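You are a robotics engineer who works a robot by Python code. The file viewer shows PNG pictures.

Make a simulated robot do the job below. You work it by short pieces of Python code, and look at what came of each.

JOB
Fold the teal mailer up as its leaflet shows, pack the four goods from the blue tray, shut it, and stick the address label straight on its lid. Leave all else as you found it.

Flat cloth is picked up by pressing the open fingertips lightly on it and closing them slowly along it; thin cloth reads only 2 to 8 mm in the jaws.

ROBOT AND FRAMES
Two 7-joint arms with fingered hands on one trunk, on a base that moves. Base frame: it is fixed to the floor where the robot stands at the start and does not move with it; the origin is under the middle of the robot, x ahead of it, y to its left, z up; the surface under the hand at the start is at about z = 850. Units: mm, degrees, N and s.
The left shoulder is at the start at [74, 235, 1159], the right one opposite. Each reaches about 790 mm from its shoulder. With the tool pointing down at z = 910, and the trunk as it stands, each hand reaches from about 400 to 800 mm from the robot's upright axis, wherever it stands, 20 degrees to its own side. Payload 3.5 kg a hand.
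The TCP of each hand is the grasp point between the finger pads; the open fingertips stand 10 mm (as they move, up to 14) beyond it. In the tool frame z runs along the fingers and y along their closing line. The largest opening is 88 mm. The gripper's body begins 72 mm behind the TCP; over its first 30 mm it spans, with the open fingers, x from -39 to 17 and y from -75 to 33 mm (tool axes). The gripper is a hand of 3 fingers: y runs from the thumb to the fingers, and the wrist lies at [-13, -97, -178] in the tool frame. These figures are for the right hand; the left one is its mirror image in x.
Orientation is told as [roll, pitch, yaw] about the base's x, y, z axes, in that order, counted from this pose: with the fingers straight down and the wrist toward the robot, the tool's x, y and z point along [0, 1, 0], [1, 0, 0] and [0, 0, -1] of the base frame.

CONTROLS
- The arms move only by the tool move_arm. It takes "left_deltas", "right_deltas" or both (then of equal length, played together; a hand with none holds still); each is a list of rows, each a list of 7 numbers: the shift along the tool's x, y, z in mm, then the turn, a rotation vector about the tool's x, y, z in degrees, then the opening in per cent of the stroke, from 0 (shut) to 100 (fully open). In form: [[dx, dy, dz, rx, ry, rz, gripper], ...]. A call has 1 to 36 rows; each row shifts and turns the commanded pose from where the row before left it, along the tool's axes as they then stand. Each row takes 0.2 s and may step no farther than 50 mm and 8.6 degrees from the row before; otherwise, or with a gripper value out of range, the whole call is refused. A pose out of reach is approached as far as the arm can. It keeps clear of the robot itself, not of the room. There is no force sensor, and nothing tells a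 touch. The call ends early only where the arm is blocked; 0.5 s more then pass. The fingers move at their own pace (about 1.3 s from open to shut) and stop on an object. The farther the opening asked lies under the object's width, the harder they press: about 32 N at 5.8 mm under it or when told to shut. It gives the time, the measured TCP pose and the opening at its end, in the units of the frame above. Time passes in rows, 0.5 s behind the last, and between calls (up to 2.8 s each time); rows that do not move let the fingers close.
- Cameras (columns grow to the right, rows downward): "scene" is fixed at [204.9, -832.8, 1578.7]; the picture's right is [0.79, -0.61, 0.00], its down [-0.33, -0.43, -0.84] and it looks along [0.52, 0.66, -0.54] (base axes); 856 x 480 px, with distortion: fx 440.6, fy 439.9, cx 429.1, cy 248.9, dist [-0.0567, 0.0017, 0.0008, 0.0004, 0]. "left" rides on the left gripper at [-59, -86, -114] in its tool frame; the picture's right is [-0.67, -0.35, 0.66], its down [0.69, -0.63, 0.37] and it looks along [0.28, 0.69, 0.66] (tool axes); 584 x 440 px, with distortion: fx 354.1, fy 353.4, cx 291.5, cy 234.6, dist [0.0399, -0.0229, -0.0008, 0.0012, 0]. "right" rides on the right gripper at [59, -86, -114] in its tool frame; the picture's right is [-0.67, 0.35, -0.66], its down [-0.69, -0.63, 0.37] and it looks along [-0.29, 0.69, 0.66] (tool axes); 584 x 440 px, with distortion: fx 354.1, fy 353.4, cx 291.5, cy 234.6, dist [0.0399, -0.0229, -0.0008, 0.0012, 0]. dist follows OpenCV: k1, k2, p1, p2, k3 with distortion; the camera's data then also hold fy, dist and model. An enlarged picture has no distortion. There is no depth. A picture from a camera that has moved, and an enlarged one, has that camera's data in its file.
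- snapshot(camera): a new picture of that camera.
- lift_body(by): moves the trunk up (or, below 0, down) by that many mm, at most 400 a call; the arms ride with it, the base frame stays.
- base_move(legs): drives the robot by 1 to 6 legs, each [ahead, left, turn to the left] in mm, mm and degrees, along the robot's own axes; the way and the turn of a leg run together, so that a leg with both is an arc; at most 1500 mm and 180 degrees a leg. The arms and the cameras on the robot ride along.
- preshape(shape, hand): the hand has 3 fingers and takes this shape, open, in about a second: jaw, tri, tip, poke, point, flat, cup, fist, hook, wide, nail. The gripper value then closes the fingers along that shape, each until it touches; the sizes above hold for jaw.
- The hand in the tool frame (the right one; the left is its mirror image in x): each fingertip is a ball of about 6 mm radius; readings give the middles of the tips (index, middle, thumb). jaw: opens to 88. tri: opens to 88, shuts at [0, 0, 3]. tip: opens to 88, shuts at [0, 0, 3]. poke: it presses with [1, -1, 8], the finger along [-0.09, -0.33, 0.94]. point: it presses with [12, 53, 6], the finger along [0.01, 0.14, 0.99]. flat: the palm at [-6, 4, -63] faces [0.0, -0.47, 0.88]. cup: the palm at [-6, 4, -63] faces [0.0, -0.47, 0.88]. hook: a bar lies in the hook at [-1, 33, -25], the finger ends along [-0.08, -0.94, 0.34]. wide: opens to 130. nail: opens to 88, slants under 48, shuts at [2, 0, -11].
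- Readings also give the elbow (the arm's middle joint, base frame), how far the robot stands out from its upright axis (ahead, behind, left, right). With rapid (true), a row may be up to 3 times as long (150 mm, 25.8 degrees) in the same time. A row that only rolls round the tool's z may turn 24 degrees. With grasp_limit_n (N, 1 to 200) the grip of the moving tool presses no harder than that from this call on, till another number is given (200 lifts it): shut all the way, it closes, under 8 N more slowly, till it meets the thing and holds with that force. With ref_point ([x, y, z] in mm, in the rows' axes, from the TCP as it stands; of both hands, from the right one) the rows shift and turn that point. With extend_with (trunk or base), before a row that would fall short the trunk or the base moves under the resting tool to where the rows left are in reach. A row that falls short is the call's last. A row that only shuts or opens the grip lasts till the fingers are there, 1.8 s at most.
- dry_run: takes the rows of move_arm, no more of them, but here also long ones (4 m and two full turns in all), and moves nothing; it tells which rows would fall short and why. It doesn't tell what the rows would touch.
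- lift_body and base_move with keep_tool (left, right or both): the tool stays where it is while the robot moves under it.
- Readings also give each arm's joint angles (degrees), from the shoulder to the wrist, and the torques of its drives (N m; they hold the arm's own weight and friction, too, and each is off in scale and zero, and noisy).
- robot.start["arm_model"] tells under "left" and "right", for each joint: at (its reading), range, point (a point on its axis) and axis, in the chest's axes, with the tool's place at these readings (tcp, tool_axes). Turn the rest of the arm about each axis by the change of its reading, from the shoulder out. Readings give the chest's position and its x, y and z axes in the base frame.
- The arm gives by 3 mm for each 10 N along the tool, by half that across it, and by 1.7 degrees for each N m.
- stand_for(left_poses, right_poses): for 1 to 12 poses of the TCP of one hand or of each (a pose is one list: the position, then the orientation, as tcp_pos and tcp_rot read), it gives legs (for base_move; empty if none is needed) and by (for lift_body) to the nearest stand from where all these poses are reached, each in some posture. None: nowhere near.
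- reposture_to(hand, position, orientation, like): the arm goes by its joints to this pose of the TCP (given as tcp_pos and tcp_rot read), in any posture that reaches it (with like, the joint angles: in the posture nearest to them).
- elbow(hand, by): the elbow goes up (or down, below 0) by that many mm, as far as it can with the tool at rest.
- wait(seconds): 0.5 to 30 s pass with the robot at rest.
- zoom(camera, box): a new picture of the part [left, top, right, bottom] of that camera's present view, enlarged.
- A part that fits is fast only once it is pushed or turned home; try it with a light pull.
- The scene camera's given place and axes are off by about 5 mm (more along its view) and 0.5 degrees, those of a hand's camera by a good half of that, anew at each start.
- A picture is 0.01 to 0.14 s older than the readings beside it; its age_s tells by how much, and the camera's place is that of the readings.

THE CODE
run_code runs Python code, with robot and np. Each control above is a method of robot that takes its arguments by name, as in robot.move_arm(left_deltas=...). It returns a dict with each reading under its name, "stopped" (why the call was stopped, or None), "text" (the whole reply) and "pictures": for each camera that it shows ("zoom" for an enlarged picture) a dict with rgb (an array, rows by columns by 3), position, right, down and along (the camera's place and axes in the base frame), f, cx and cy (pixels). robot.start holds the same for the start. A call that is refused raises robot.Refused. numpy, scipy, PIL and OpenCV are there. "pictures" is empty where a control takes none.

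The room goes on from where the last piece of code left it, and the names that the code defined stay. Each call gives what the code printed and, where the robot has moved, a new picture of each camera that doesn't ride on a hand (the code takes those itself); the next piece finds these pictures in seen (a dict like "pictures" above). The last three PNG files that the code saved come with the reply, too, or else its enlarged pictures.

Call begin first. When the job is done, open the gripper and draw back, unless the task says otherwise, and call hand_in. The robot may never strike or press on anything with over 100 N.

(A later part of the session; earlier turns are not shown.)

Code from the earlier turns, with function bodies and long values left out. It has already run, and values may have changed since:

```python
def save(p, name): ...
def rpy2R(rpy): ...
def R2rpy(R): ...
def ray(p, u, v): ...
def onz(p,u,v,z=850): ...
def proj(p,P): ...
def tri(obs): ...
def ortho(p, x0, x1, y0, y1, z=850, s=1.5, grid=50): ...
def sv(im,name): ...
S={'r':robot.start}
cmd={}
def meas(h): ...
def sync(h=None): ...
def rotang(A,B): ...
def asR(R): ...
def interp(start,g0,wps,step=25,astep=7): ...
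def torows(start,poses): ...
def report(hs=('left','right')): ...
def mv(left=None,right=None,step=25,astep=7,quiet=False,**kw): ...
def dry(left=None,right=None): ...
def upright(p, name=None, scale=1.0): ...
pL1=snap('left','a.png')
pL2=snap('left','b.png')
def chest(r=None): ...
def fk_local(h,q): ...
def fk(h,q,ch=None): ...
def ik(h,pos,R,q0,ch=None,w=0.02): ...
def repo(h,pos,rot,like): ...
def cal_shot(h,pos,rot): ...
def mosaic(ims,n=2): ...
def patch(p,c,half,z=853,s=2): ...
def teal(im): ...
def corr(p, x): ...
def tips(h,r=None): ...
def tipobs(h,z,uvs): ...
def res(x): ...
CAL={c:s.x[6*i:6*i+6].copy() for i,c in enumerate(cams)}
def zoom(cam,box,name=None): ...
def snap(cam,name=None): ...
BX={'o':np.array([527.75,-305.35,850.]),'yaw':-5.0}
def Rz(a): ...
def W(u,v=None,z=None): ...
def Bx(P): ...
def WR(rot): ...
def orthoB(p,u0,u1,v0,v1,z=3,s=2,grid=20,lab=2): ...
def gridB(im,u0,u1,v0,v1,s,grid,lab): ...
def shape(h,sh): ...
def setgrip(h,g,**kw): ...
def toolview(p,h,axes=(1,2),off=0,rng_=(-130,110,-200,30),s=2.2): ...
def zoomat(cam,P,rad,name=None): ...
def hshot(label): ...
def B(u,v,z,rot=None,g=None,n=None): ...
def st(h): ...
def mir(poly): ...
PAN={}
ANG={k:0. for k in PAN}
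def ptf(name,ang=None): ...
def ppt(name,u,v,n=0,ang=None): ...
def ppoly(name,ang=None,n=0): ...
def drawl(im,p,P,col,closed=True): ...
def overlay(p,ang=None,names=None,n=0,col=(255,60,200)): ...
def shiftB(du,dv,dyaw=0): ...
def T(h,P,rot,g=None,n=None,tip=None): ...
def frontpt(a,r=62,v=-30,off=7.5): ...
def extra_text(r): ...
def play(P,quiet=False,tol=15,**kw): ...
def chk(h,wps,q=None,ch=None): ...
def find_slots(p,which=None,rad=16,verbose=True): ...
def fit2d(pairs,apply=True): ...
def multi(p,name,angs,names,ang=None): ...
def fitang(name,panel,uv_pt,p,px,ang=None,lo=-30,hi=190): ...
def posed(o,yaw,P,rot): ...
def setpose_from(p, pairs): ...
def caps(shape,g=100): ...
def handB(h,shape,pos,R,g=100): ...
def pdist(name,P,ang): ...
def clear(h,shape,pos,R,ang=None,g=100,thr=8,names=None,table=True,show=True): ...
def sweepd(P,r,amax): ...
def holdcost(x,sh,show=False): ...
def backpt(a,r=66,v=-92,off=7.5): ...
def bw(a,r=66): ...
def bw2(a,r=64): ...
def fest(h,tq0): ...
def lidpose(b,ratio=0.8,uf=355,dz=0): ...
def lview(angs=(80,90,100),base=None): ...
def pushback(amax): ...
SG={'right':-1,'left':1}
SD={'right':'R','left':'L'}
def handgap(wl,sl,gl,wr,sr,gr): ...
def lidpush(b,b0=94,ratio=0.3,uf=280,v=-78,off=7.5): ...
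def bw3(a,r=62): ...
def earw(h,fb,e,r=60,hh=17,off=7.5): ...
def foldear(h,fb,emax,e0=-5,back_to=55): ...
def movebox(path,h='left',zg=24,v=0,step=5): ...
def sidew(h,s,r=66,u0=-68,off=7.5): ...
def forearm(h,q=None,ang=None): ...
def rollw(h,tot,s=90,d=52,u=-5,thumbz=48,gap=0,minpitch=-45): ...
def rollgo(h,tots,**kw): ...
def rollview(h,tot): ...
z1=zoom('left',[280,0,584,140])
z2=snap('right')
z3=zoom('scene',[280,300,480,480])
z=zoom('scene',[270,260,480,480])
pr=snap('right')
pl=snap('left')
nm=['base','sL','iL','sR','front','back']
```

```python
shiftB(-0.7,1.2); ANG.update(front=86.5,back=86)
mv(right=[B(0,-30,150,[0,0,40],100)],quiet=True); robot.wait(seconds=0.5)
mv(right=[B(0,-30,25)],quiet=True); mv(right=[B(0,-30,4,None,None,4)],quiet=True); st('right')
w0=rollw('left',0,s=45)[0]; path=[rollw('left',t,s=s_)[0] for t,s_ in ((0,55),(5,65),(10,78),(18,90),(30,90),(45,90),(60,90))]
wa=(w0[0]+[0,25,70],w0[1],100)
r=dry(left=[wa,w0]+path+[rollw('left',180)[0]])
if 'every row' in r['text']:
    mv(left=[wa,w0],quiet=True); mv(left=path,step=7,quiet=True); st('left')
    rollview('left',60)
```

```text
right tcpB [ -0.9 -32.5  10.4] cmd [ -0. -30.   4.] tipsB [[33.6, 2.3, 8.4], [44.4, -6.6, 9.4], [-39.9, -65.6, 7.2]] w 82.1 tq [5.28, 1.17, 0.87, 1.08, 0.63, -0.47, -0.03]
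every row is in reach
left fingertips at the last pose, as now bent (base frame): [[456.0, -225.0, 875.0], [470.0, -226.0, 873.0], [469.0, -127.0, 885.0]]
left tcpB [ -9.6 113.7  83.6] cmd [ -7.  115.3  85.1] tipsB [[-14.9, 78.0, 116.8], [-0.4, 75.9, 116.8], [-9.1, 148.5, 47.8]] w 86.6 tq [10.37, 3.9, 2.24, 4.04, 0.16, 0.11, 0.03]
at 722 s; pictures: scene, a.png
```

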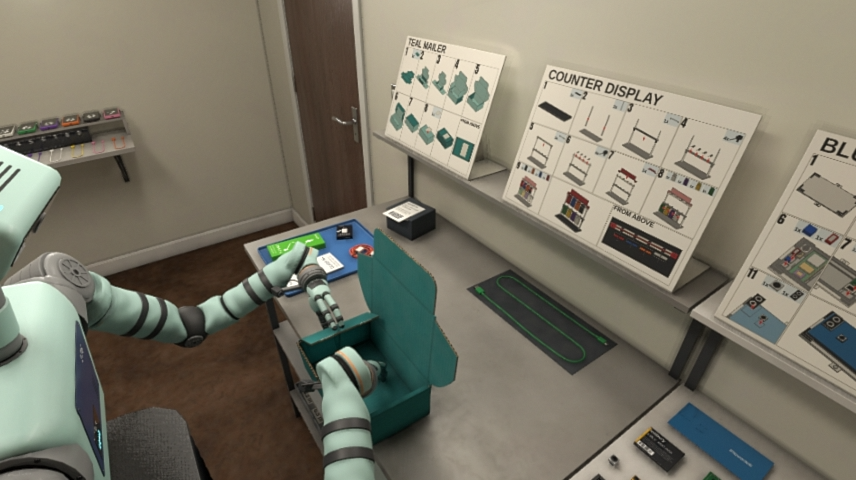

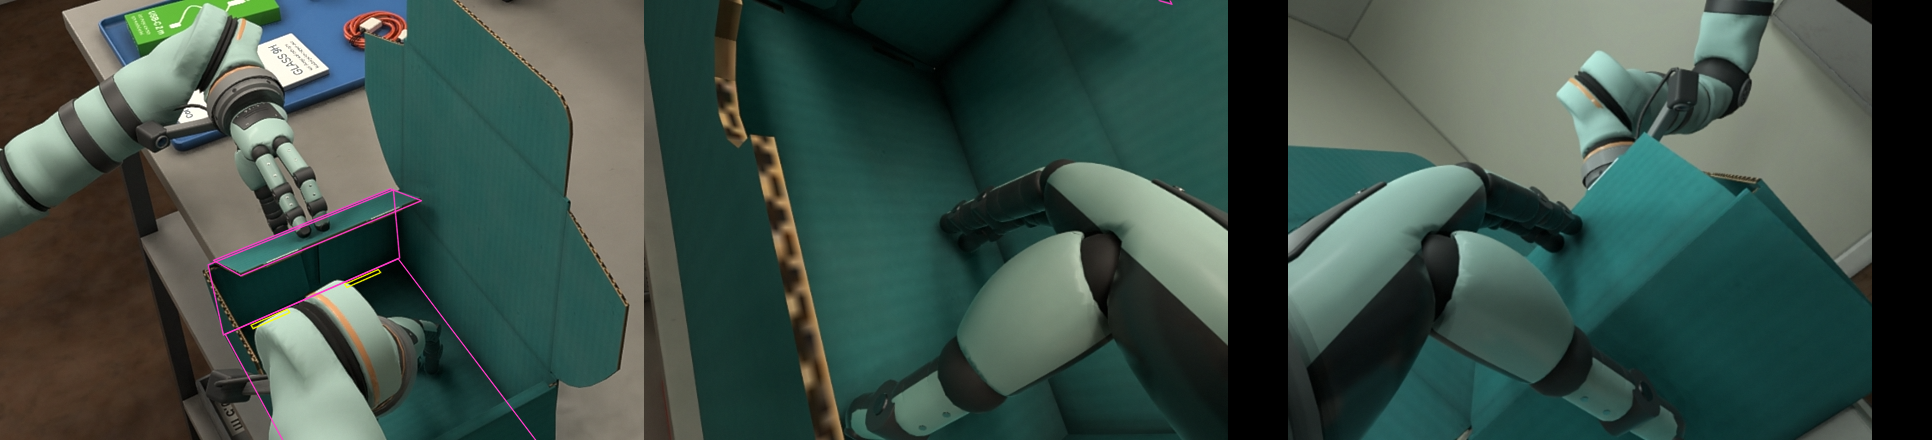

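```python
rollgo('left',[70,80,92,104,115]); z1=zoom('scene',[280,290,420,410])
rollgo('left',[127,138,149]); z2=zoom('scene',[280,290,420,410])
nm=['base','sL','iL']
sv(mosaic([overlay(z1,rollw('left',115)[1],names=nm),overlay(z2,rollw('left',149)[1],names=nm)]),'a.png')
```

```text
left tcpB [-8.9 98.4 61. ] cmd [-7.  99.3 61.7] tipsB [[-13.6, 66.2, 67.7], [0.3, 65.2, 68.5], [-9.3, 128.3, 47.8]] w 55.9 tq [11.32, 4.0, 3.66, 3.19, 0.21, 0.42, -0.04]
left tcpB [ -9.6 104.   47.2] cmd [ -7.  106.5  46.4] tipsB [[-14.1, 81.5, 42.1], [-0.8, 80.5, 41.7], [-9.9, 126.9, 47.5]] w 36.7 tq [11.74, 3.12, 4.27, 2.66, 0.2, 0.53, -0.04]
at 729 s; pictures: scene, a.png
```

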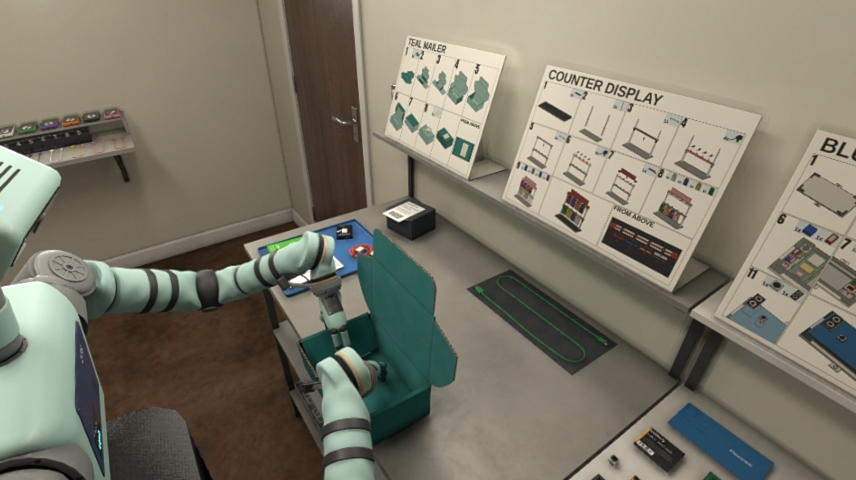

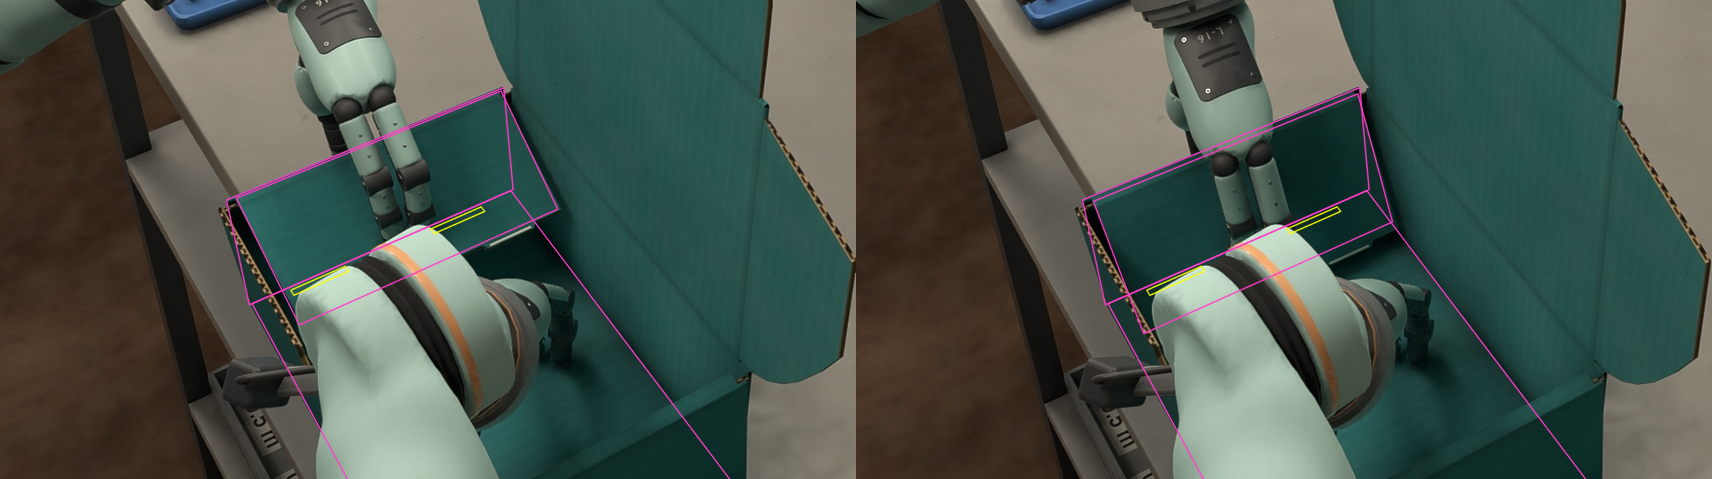

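```python
rollgo('left',[160,168,175,180],d=50); setgrip('left',0); st('left')
a=zoom('right',[0,0,304,140])
p,R=meas('left'); mv(left=[B(-7,119.5,37,[0,2,-90])],quiet=True); setgrip('left',25); setgrip('left',45)
mv(left=[B(-7,119,120),B(-20,210,180,[0,-10,-70])],quiet=True)
b=zoom('right',[0,0,304,140])
mv(right=[B(0,-28,30),B(-10,-30,160),B(-40,-230,190,[0,-5,55])],quiet=True)
ANG.update(sL=90,tL=90,iL=90,eFL=90,eBL=90)
z=zoom('scene',[280,290,460,460]); sv(mosaic([a,b]),'a.png'); save(z,'b.png')
```

```text
left tcpB [-10.2 113.6  43.6] cmd [ -7.  119.3  34.4] tipsB [[-11.4, 99.6, 41.2], [-1.3, 97.9, 41.6], [-9.7, 126.9, 43.8]] w 20.7 tq [4.13, 7.35, 1.2, -2.1, -2.45, -2.34, -0.27]
left tcpB [-10.1 113.8  43.6] cmd [ -7.  119.3  34.4] tipsB [[-11.4, 99.7, 41.2], [-1.3, 98.1, 41.6], [-9.6, 127.0, 43.8]] w 20.7 tq [3.96, 7.04, 1.11, -1.66, -2.62, -2.44, -0.17]
at 743 s; pictures: scene, a.png, b.png
```

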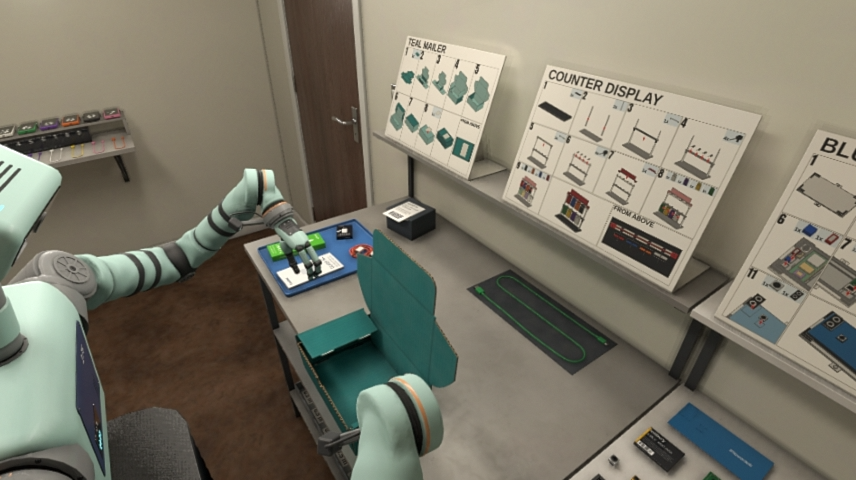

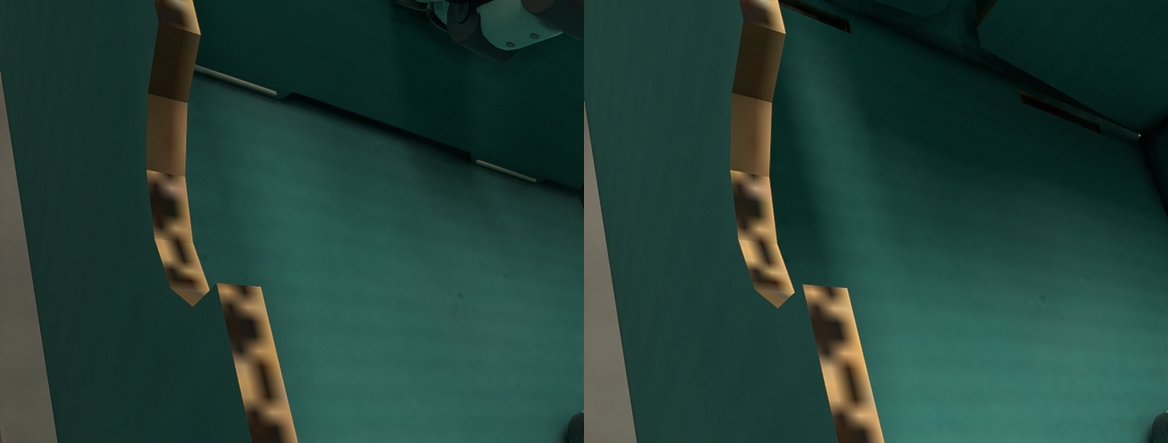

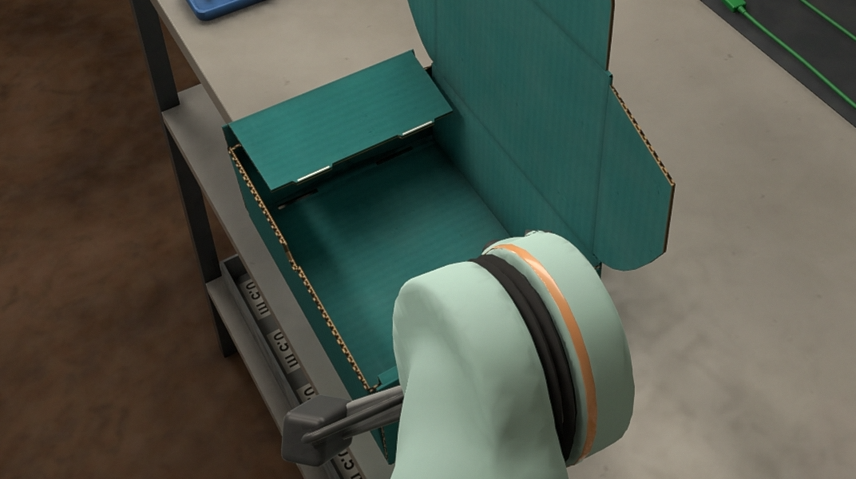

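```python
ANG.update(sL=75,tL=57,iL=57,eFL=83,eBL=85)
pl=snap('left'); pr=snap('right'); nm=['base','sL','iL','sR','front']
print(find_slots(pr,[(1,1),(-1,1)]))
sv(mosaic([overlay(z,names=nm)[:440,100:684],overlay(pr,names=nm),overlay(pl,names=nm)],3),'a.png')
```

```text
(1, 1) 0.76 [-2.5 -4.5]
(-1, 1) 0.63 [ 1.2 -4.5]
[(array([ 42. , 116.5]), array([ 39.5, 112. ])), (array([-42. , 116.5]), array([-40.8, 112. ]))]
at 743 s; pictures: a.png
```

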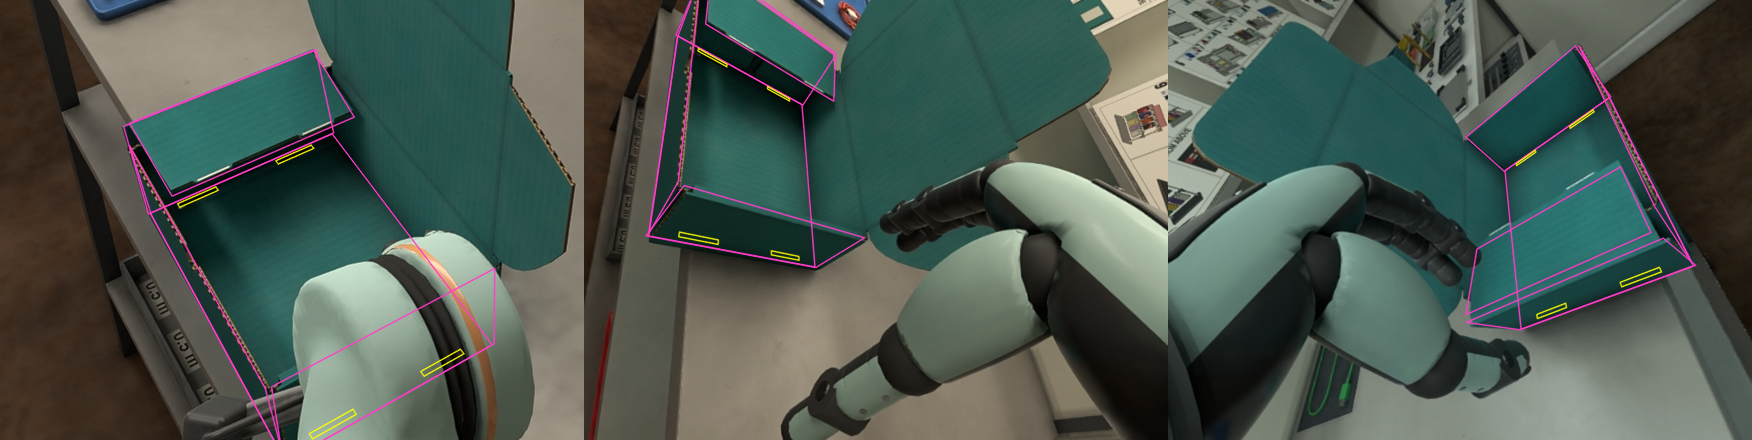

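```python
shiftB(-0.5,-3.8); ANG.update(sL=78,tL=54,iL=54)
mv(right=[B(0,-30,150,[0,0,40],100),B(0,-30,25)],quiet=True); mv(right=[B(0,-30,4,None,None,4)],quiet=True); st('right')
def rollw(h,tot,s=90,d=61,u=-3,thumbz=48,gap=0,minpitch=-45,maxpitch=-5):
    sg=SG[h]; D=SD[h]; a=dict(ANG,**{'s'+D:s,'t'+D:tot/2,'i'+D:tot/2})
    Pf=ppt('i'+D,u,sg*(208+d),-7.5-gap,a); Pt=ppt('s'+D,u,sg*(122.5+thumbz),-7.5,a)
    if tot>150: 
        zf=ppt('i'+D,u,sg*(208+d),-7.5,dict(a,**{'t'+D:75,'i'+D:75}))[2]+(tot-150)/30*1.0
        d2=d
        for _ in range(5): Pf=ppt('i'+D,u,sg*(208+d2),-7.5,a); d2-=(zf-Pf[2])
    dv=-sg*(Pf[1]-Pt[1]); dz=Pf[2]-Pt[2]
    pit=np.clip(-np.degrees(np.arctan2(dz,dv)),minpitch,maxpitch); c=np.cos(np.radians(-pit))
    D_=np.clip(dv/c if tot>60 else 100,0,100); wdt=np.clip(D_-12,0,88); half=(wdt+12)/2
    R=WR([0,pit,-sg*90]); tip=np.array([-2.*(-sg),half,2.5])
    return (W(Pf)-R@tip,R,wdt/88*100),a
for tot in (110,130,150,160,170,180):
    w,a=rollw('left',tot); print(tot,Bx(w[0]),R2rpy(w[1]).round(0),round(w[2]),end=''); clear('left','jaw',w[0],w[1],a,g=w[2],thr=4,names=[k for k in PAN if k[0]!='e'])
w0=rollw('left',100,s=76,gap=8)[0]; w0=(w0[0]+Rz(BX['yaw'])@[0,5,0],w0[1],92); clear('left','jaw',w0[0],w0[1],g=92,thr=15)
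mv(left=[(w0[0]+[0,10,70],w0[1],92)],quiet=True); mv(left=[w0],quiet=True)
w1=rollw('left',108,s=84)[0]; play({'left':interp(cmd['left'],w1[2],[w1+(3,)],step=6)},quiet=True)
rollgo('left',[118,129,140,150]); z=zoom('scene',[280,290,420,410]); sv(mosaic([overlay(z,rollw('left',150)[1],names=['base','sL','iL']),snap('left')]),'a.png')
```

```text
right tcpB [ -1.1 -30.9  10.3] cmd [ -0. -30.   4.] tipsB [[33.3, 3.9, 8.2], [43.2, -5.6, 9.3], [-40.4, -63.5, 8.5]] w 87.1 tq [5.68, 2.02, 1.27, 1.14, 0.6, -0.43, 0.05]
110 [-5.  94.6 62.5] [  0. -16. -95.] 72    mid3-iL -1 | idx3-iL -1 | th3-sL 0 | th2-sL 2 | th2-tL 3
130 [-5.  98.  49.7] [  0.  -5. -95.] 60    idx3-iL -1 | mid3-iL -1 | th2-sL -0 | th2-tL -0 | th3-sL -0 | th1-sL 3 | th1-tL 3
150 [ -5.  105.1  33.8] [  0.  -5. -95.] 44    idx3-iL -1 | mid3-iL -1 | th3-sL 0 | th0-sL 0 | th1-sL 0 | th0-tL 0 | th1-tL 0 | th2-sL 2
160 [ -5.  110.7  34.6] [  0.  -5. -95.] 31    idx3-iL -2 | mid3-iL -2 | th3-sL 0 | idx2-iL 1 | th2-sL 3
170 [ -5.  115.5  35.3] [  0.  -5. -95.] 20    idx3-iL -2 | mid3-iL -2 | idx2-iL -2 | th3-sL -0 | idx1-iL 2 | th2-sL 4
180 [ -5.  119.7  36. ] [  0.  -5. -95.] 10    idx2-iL -4 | idx3-iL -4 | idx1-iL -2 | mid3-iL -2 | th3-sL -0 | idx1-tL 1 | idx2-sL 2 | idx3-sL 2
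    th3-sL 11 | th3-eFL 14 | th2-sL 14
left tcpB [ -4.3 102.9  33.2] cmd [ -5.  105.1  33.8] tipsB [[-9.0, 78.5, 32.2], [5.1, 77.4, 32.3], [-4.4, 124.4, 28.6]] w 37.8 tq [11.76, 4.42, 4.86, 3.94, 0.22, 0.38, -0.02]
at 755 s; pictures: scene, a.png
```

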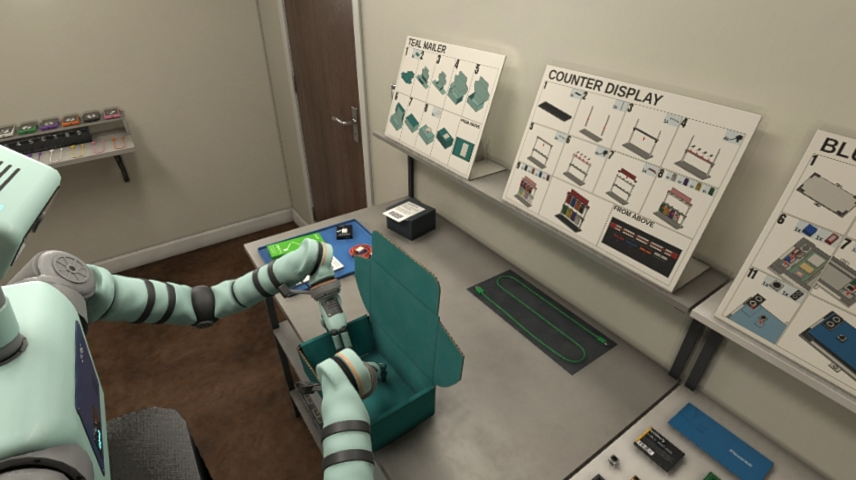

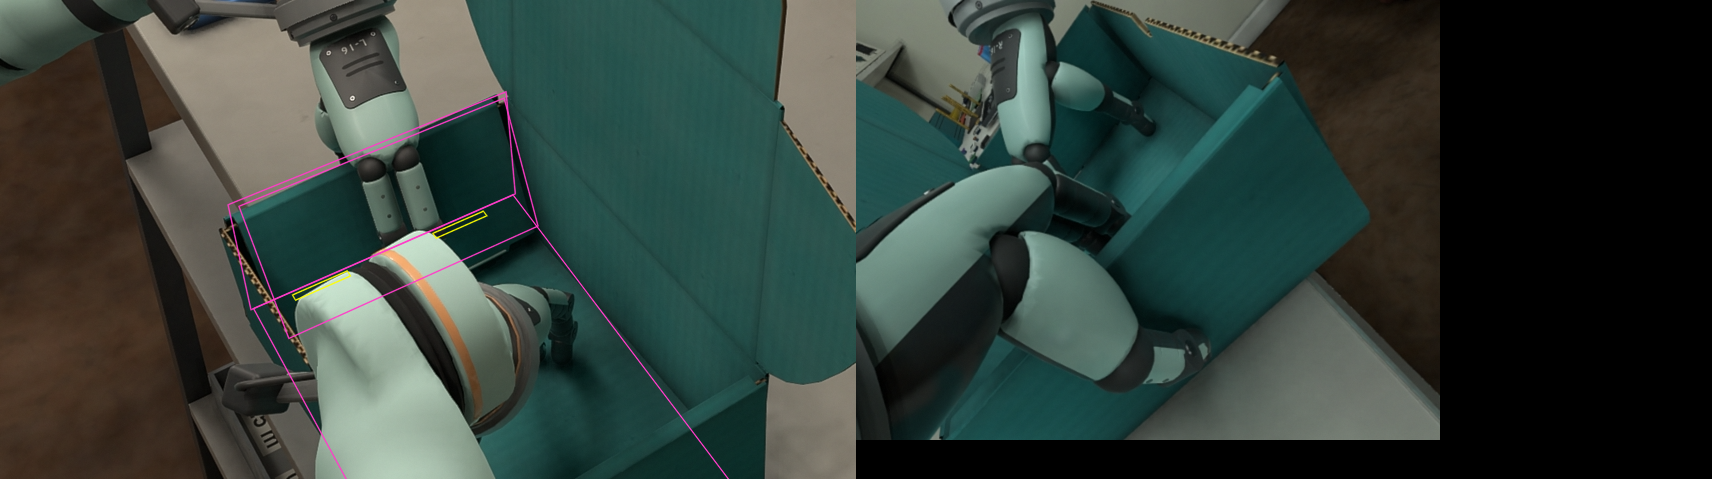

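```python
shiftB(3,-6.5,2); st('left')
poses=[]; last=cmd['left']
for g,zz in ((36,34.5),(29,35),(22,35.5),(15,36),(9,36.5)):
    half=(g*0.88+9)/2; w=B(-3,130.5-half,zz,[0,-4,-90],g,2); poses+=interp(last,g,[w],step=10); last=(w[0],w[1])
play({'left':poses},quiet=True); st('left')
setgrip('left',0); st('left')
sv(mosaic([zoom('right',[0,0,304,140]),snap('left')]),'a.png')
```

```text
left tcpB [ -3.4 109.6  33.2] cmd [ -4.1 111.8  33.8] tipsB [[-9.0, 85.4, 32.2], [5.0, 83.8, 32.3], [-2.8, 131.1, 28.6]] w 37.8 tq [11.76, 4.42, 4.86, 3.94, 0.22, 0.38, -0.02]
left tcpB [ -3.4 120.4  34.5] cmd [ -3.  122.   36.5] tipsB [[-7.1, 112.4, 33.1], [5.4, 110.6, 32.5], [-3.3, 127.0, 32.7]] w 9.4 tq [14.99, 3.99, 5.47, 4.48, 0.85, 0.85, 0.07]
left tcpB [ -3.4 120.7  34.6] cmd [ -3.  122.   36.5] tipsB [[-7.1, 112.7, 33.2], [7.1, 111.8, 33.2], [-3.4, 125.8, 33.0]] w 8.2 tq [13.6, 4.25, 5.45, 4.53, 0.64, 0.58, 0.1]
at 761 s; pictures: scene, a.png
```

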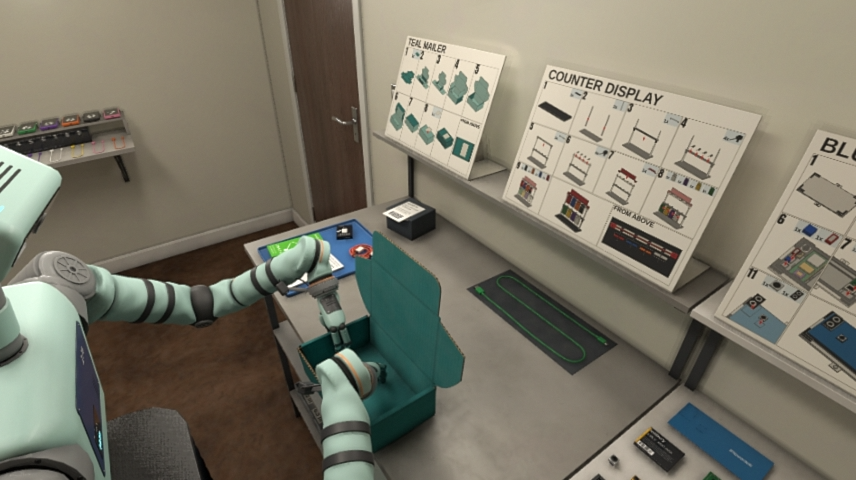

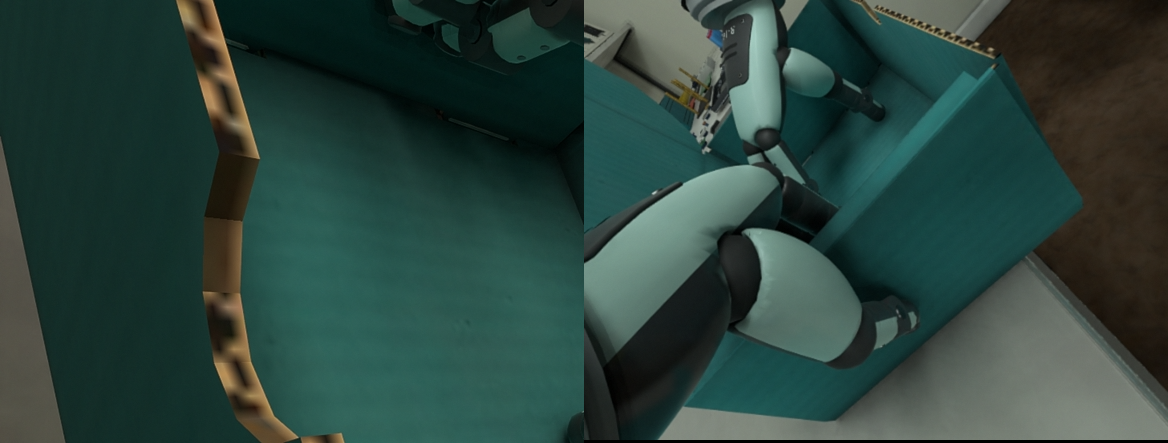

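```python
mv(left=[B(-3,121.5,31.5)],quiet=True); mv(left=[B(-3,121,34.5)],quiet=True)
setgrip('left',22); setgrip('left',45)
mv(left=[B(-3,120,120),B(-20,210,180,[0,-10,-70])],quiet=True)
b=zoom('right',[0,0,304,140])
mv(right=[B(-3,-22,30),B(-10,-25,160),B(-40,-260,190,[0,-5,55])],quiet=True)
ANG.update(sL=90,tL=90,iL=90,eFL=90,eBL=90)
z=zoom('scene',[280,290,460,460]); pr=snap('right'); pl=snap('left'); nm=['base','sL','sR','front','back','lid']
sv(mosaic([b,overlay(pr,names=nm),overlay(pl,names=nm)],3),'a.png'); save(z,'b.png')
```

```text
at 775 s; pictures: scene, a.png, b.png
```

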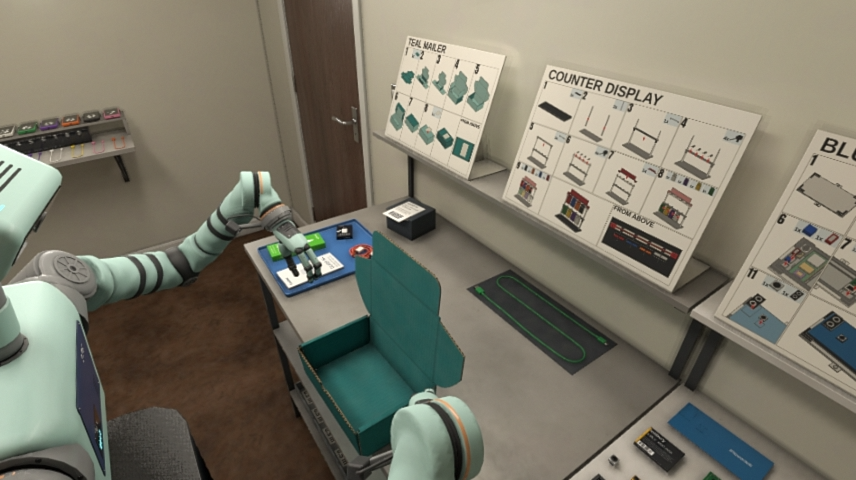

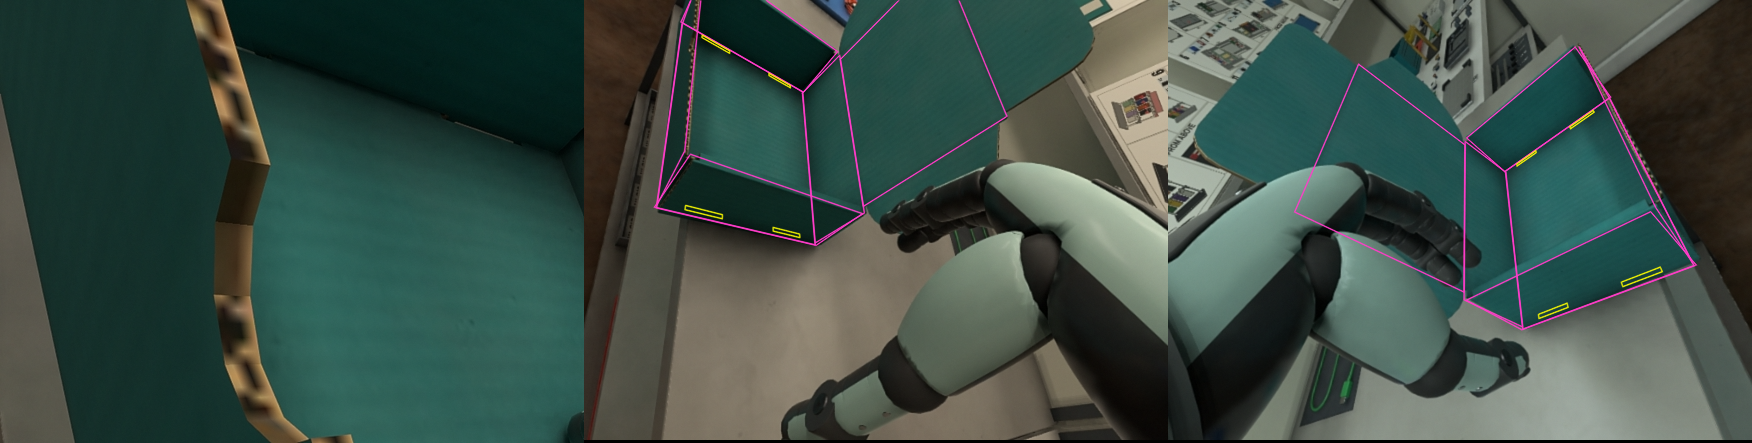

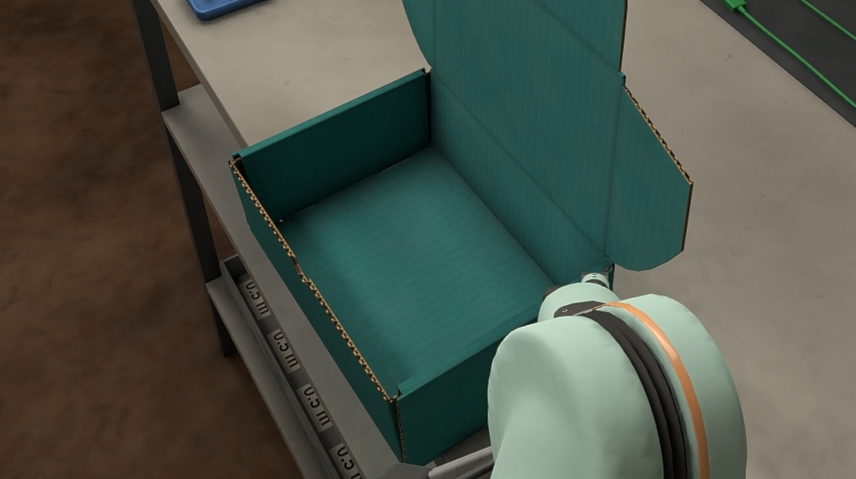

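```python
ANG.update(front=87.5,back=87)
mv(right=[(np.array([340,-620,1050.]),rpy2R([0,-10,30]))],left=[B(-70,120,190,[0,-5,-35])],quiet=True)
print(BX)
movebox([((500,-270),-2),((530,-175),-2)],step=8)
mv(left=[B(-70,110,200,[0,-5,-35])],quiet=True)
z=zoom('scene',[270,230,470,430],'a.png'); pl=snap('left','b.png')
```

```text
{'o': array([ 465.7, -304.8,  850. ]), 'yaw': np.float64(-2.5731114649083295)}
left tcpB [-82.8  -2.4  22.7] cmd [-81.   -0.   25.5] tipsB [[-77.1, -6.5, 20.2], [-77.8, 7.3, 19.9], [-88.6, -2.5, 19.7]] w 0.2 tq [11.26, 1.57, 6.29, 1.85, -0.57, -0.24, 0.02]
left pos [ 447.7 -174.3  873.5] rot [ 0.1 -1.8 -2. ] w 0.2 err [-1.3 -2.1 -2. ] 0.1 deg J [  64.   50.  -64.  122.   66. -106.  118.]
at 797 s; pictures: scene, a.png, b.png
```

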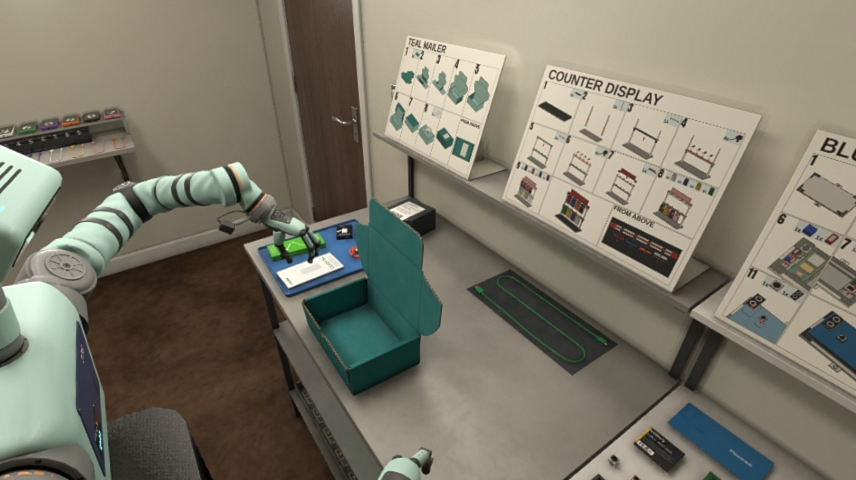

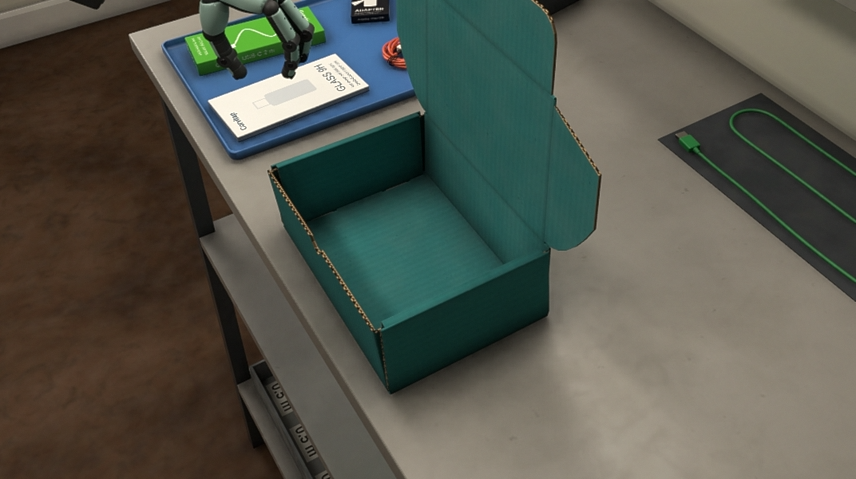

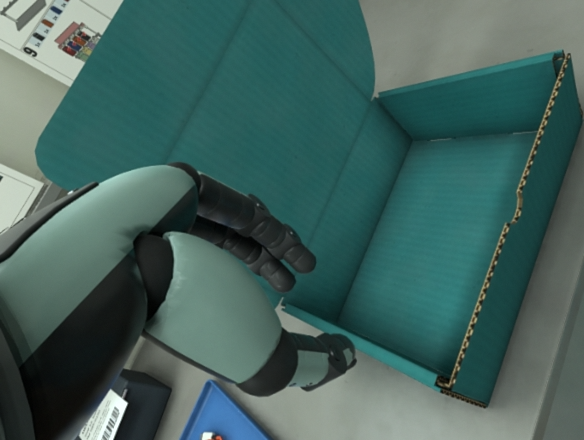

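```python
setpose_from(z,[((-80.5,-124,0),(391,392)),((80.5,-124,0),(549,314)),((77.5,115,3),(424,173))])
mv(left=[(np.array([430,-60,1090.]),rpy2R([0,0,-20]))],right=[(np.array([340,-640,1080.]),rpy2R([0,-10,20]))],quiet=True)
r=robot.base_move(legs=[[20,190,0]]); S['r']=r; sync(); print(r['robot x, y, heading'],r['stopped'])
gv=[]
for pos,rot in (([500,200,1060],[0,15,0]),([540,330,1020],[0,5,-60]),([640,200,1010],[0,10,-5])):
    mv(left=[(pos,rot)],quiet=True); gv.append(snap('left'))
zt=zoom('scene',[255,205,405,300])
sv(mosaic(gv,3),'a.png'); save(zt,'b.png')
```

```text
shift [-1.6 -2.6] turn -1.64 res 1.7 -> [ 528.3 -177.5  850. ] -3.64
[-7.5, -70.7, -3.8] None
at 808 s; pictures: scene, a.png, b.png
```

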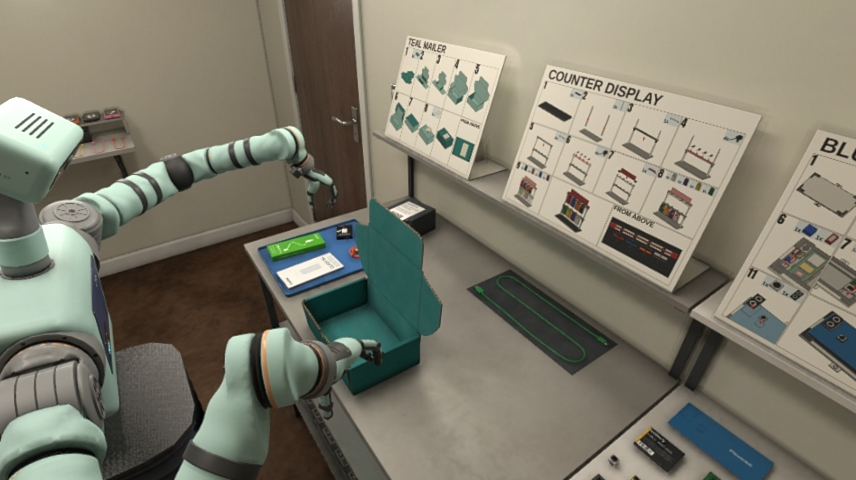

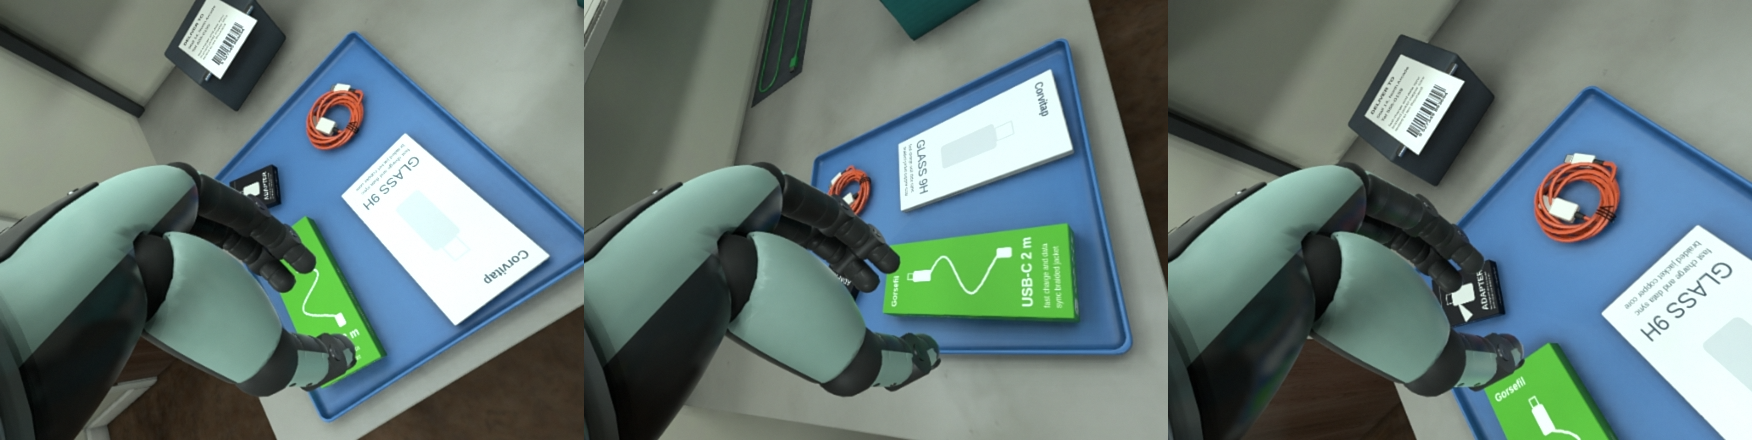

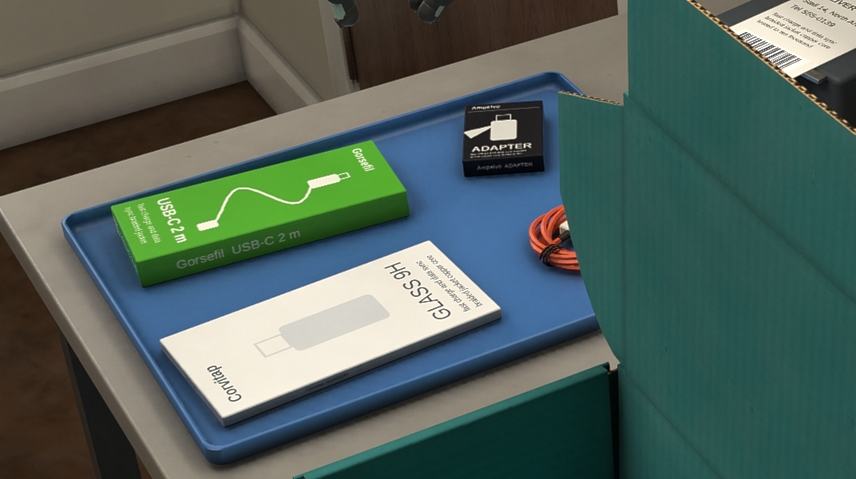

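```python
G={'gl_nr':[(gv[0],549,259),(gv[1],466,69),(zt,221,418)],'gl_nl':[(gv[0],456,324),(gv[1],488,149),(zt,160,340)],
'gl_fl':[(gv[0],342,192),(gv[1],317,209),(gv[2],434,313),(zt,429,241)],'gl_fr':[(gv[0],405,134),(gv[1],314,144),(gv[2],529,226),(zt,501,308)],
'gr_nr':[(gv[1],482,224),(zt,137,262)],'gr_nl':[(gv[1],490,318),(zt,111,207)],'gr_fr':[(gv[0],304,217),(gv[2],382,343),(zt,407,191)],'gr_fl':[(gv[1],299,313),(zt,374,141)]}
L2=corr(pL2,CAL['left']); L1=corr(pL1,CAL['left'])
G.update({'ad1':[(L2,366,268),(zt,543,101)],'ad2':[(L2,428,253),(zt,544,155)],'ad3':[(L2,436,302),(zt,463,162)],'ad4':[(L2,373,312),(zt,464,101)],
'coil':[(gv[0],335,119),(gv[2],409,198),(L2,519,205)]})
GP={}
for k,o in G.items(): GP[k],e=tri(o); print(k,GP[k],e)
print('floor by green bottom',[onz(zt,141,285,z_) for z_ in (852,854,856)], 'glass bottom',[onz(zt,223,426,z_) for z_ in (852,854,856)])
sv(mosaic([ortho(gv[2],660,820,50,210,z=862,s=4,grid=20),ortho(L2,660,820,190,350,z=868,s=4,grid=20)]),'a.png')
```

```text
gl_nr [474.1 103.  862. ] [2.1 2.1 1.3]
gl_nl [475.2 188.3 861.8] [0.9 0.7 0.6]
gl_fl [639.  186.5 862.8] [2.5 0.7 0.9 1.4]
gl_fr [638.8 101.7 861.8] [1.5 1.4 0.3 1. ]
gr_nr [489.8 253.1 872.3] [0.6 0.6]
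gr_nl [499.3 319.3 871.9] [0.2 0.2]
gr_fr [647.5 231.9 870.2] [2.5 2.3 0.4]
gr_fl [657.6 295.3 871.3] [0.2 0.2]
ad1 [773.  286.6 864.2] [1.1 1.1]
ad2 [738.5 225.2 865.4] [0.7 0.7]
ad3 [696.1 251.8 863. ] [0.7 0.7]
ad4 [726.7 307.9 869.9] [0.1 0.1]
coil [720.4 136.6 857. ] [1.9 1.7 1. ]
floor by green bottom [array([490.3, 259.8, 852. ]), array([489.5, 256.8, 854. ]), array([488.7, 253.8, 856. ])] glass bottom [array([475.2, 106.8, 852. ]), array([474.4, 104.2, 854. ]), array([473.7, 101.7, 856. ])]
at 808 s; pictures: a.png
```

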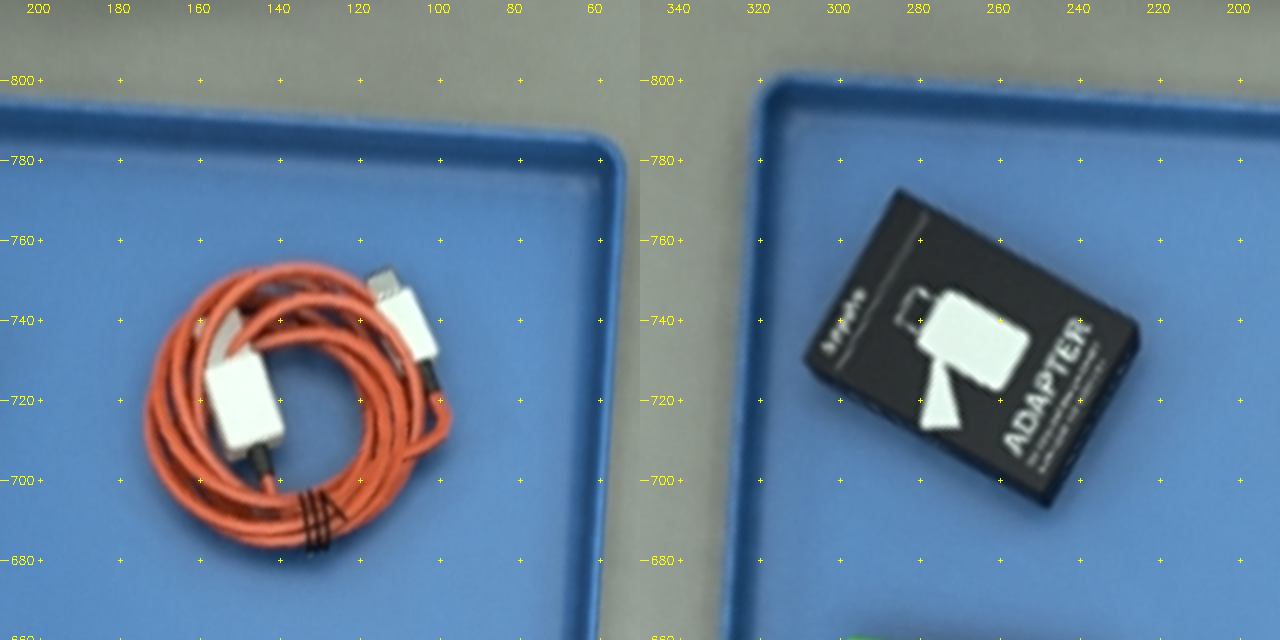

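```python
mv(left=[([557,160,960],[0,0,-90.5])],quiet=True)
shape('left','wide'); S['r']=robot.wait(seconds=1.0); setgrip('left',80); S['r']=robot.wait(seconds=0.5)
print(S['r']['left_fingertips'],S['r']['left_width'])
mv(left=[([558,145,885],[0,0,-90.5])]); print(tips('left'))
pl=snap('left'); im=pl['rgb'].copy(); drawl(im,pl,[GP[k] for k in ('gl_nr','gl_nl','gl_fl','gl_fr')],(255,0,0)); sv(im,'a.png')
_=dry(left=[([557,145,1000],[0,0,-90]),([520,100,1000],[0,0,-3.6]),B(0,0,150,[0,0,0]),B(0,0,10)])
```

```text
[[-5.2, 58.5, -2.0], [9.7, 58.1, -1.3], [-0.6, -57.8, -3.4]] 104.8
left pos [558.3 147.4 884.9] rot [ -0.1  -0.2 -90.5] w 104.8 err [ 0.3  2.4 -0.1] 0.2 deg J [ 55.  53. -33.  75. 129. -97. -35.]
[[552.6  89.  887.1]
 [567.5  89.2 886.4]
 [558.2 205.2 888.1]]
every row is in reach
left fingertips at the last pose, as now bent (base frame): [[587.0, -184.0, 864.0], [588.0, -169.0, 863.0], [471.0, -172.0, 865.0]]
at 820 s; pictures: scene, a.png
```

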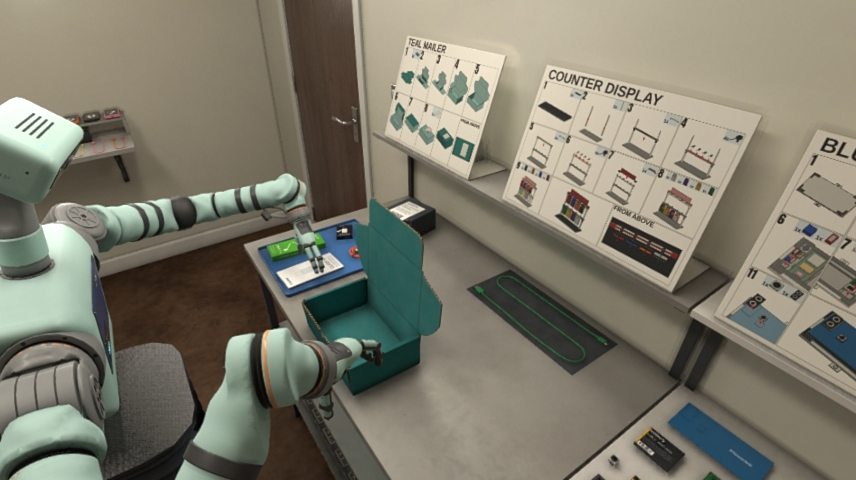

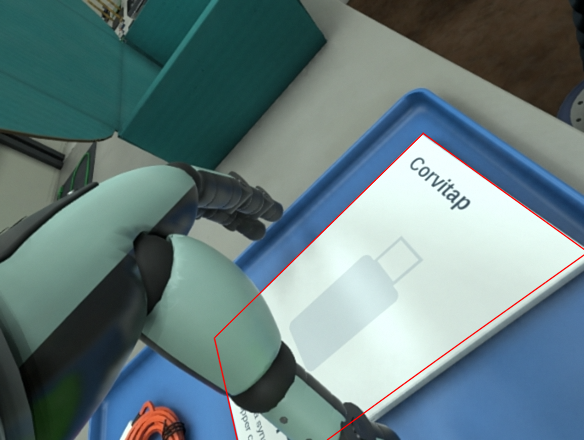

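```python
setgrip('left',75)
mv(left=[([557,143.5,870],None)],quiet=True); print(meas('left')[0],tips('left'),S['r']['left_width'])
mv(left=[([557,143.5,861],None,None,3)],quiet=True); print(meas('left')[0],tips('left'))
setgrip('left',0,grasp_limit_n=14); print(meas('left')[0],tips('left'),S['r']['left_width'])
mv(left=[([557,143.5,885],None)],step=6,quiet=True); print(S['r']['left_width'])
sv(mosaic([snap('left'),zoom('scene',[255,205,405,300])]),'a.png')
```

```text
[557.2 147.  870.9] [[551.5  93.1 871.7]
 [566.5  91.6 871.1]
 [557.9 202.4 871.7]] 94.8
[558.  146.  862.1] [[552.3  92.1 862.9]
 [567.3  90.6 862.3]
 [558.7 201.4 862.9]]
[558.5 146.  861.5] [[551.9  94.5 860.2]
 [567.8  95.8 858.7]
 [559.3 196.8 859.8]] 89.9
85.5
at 828 s; pictures: scene, a.png
```

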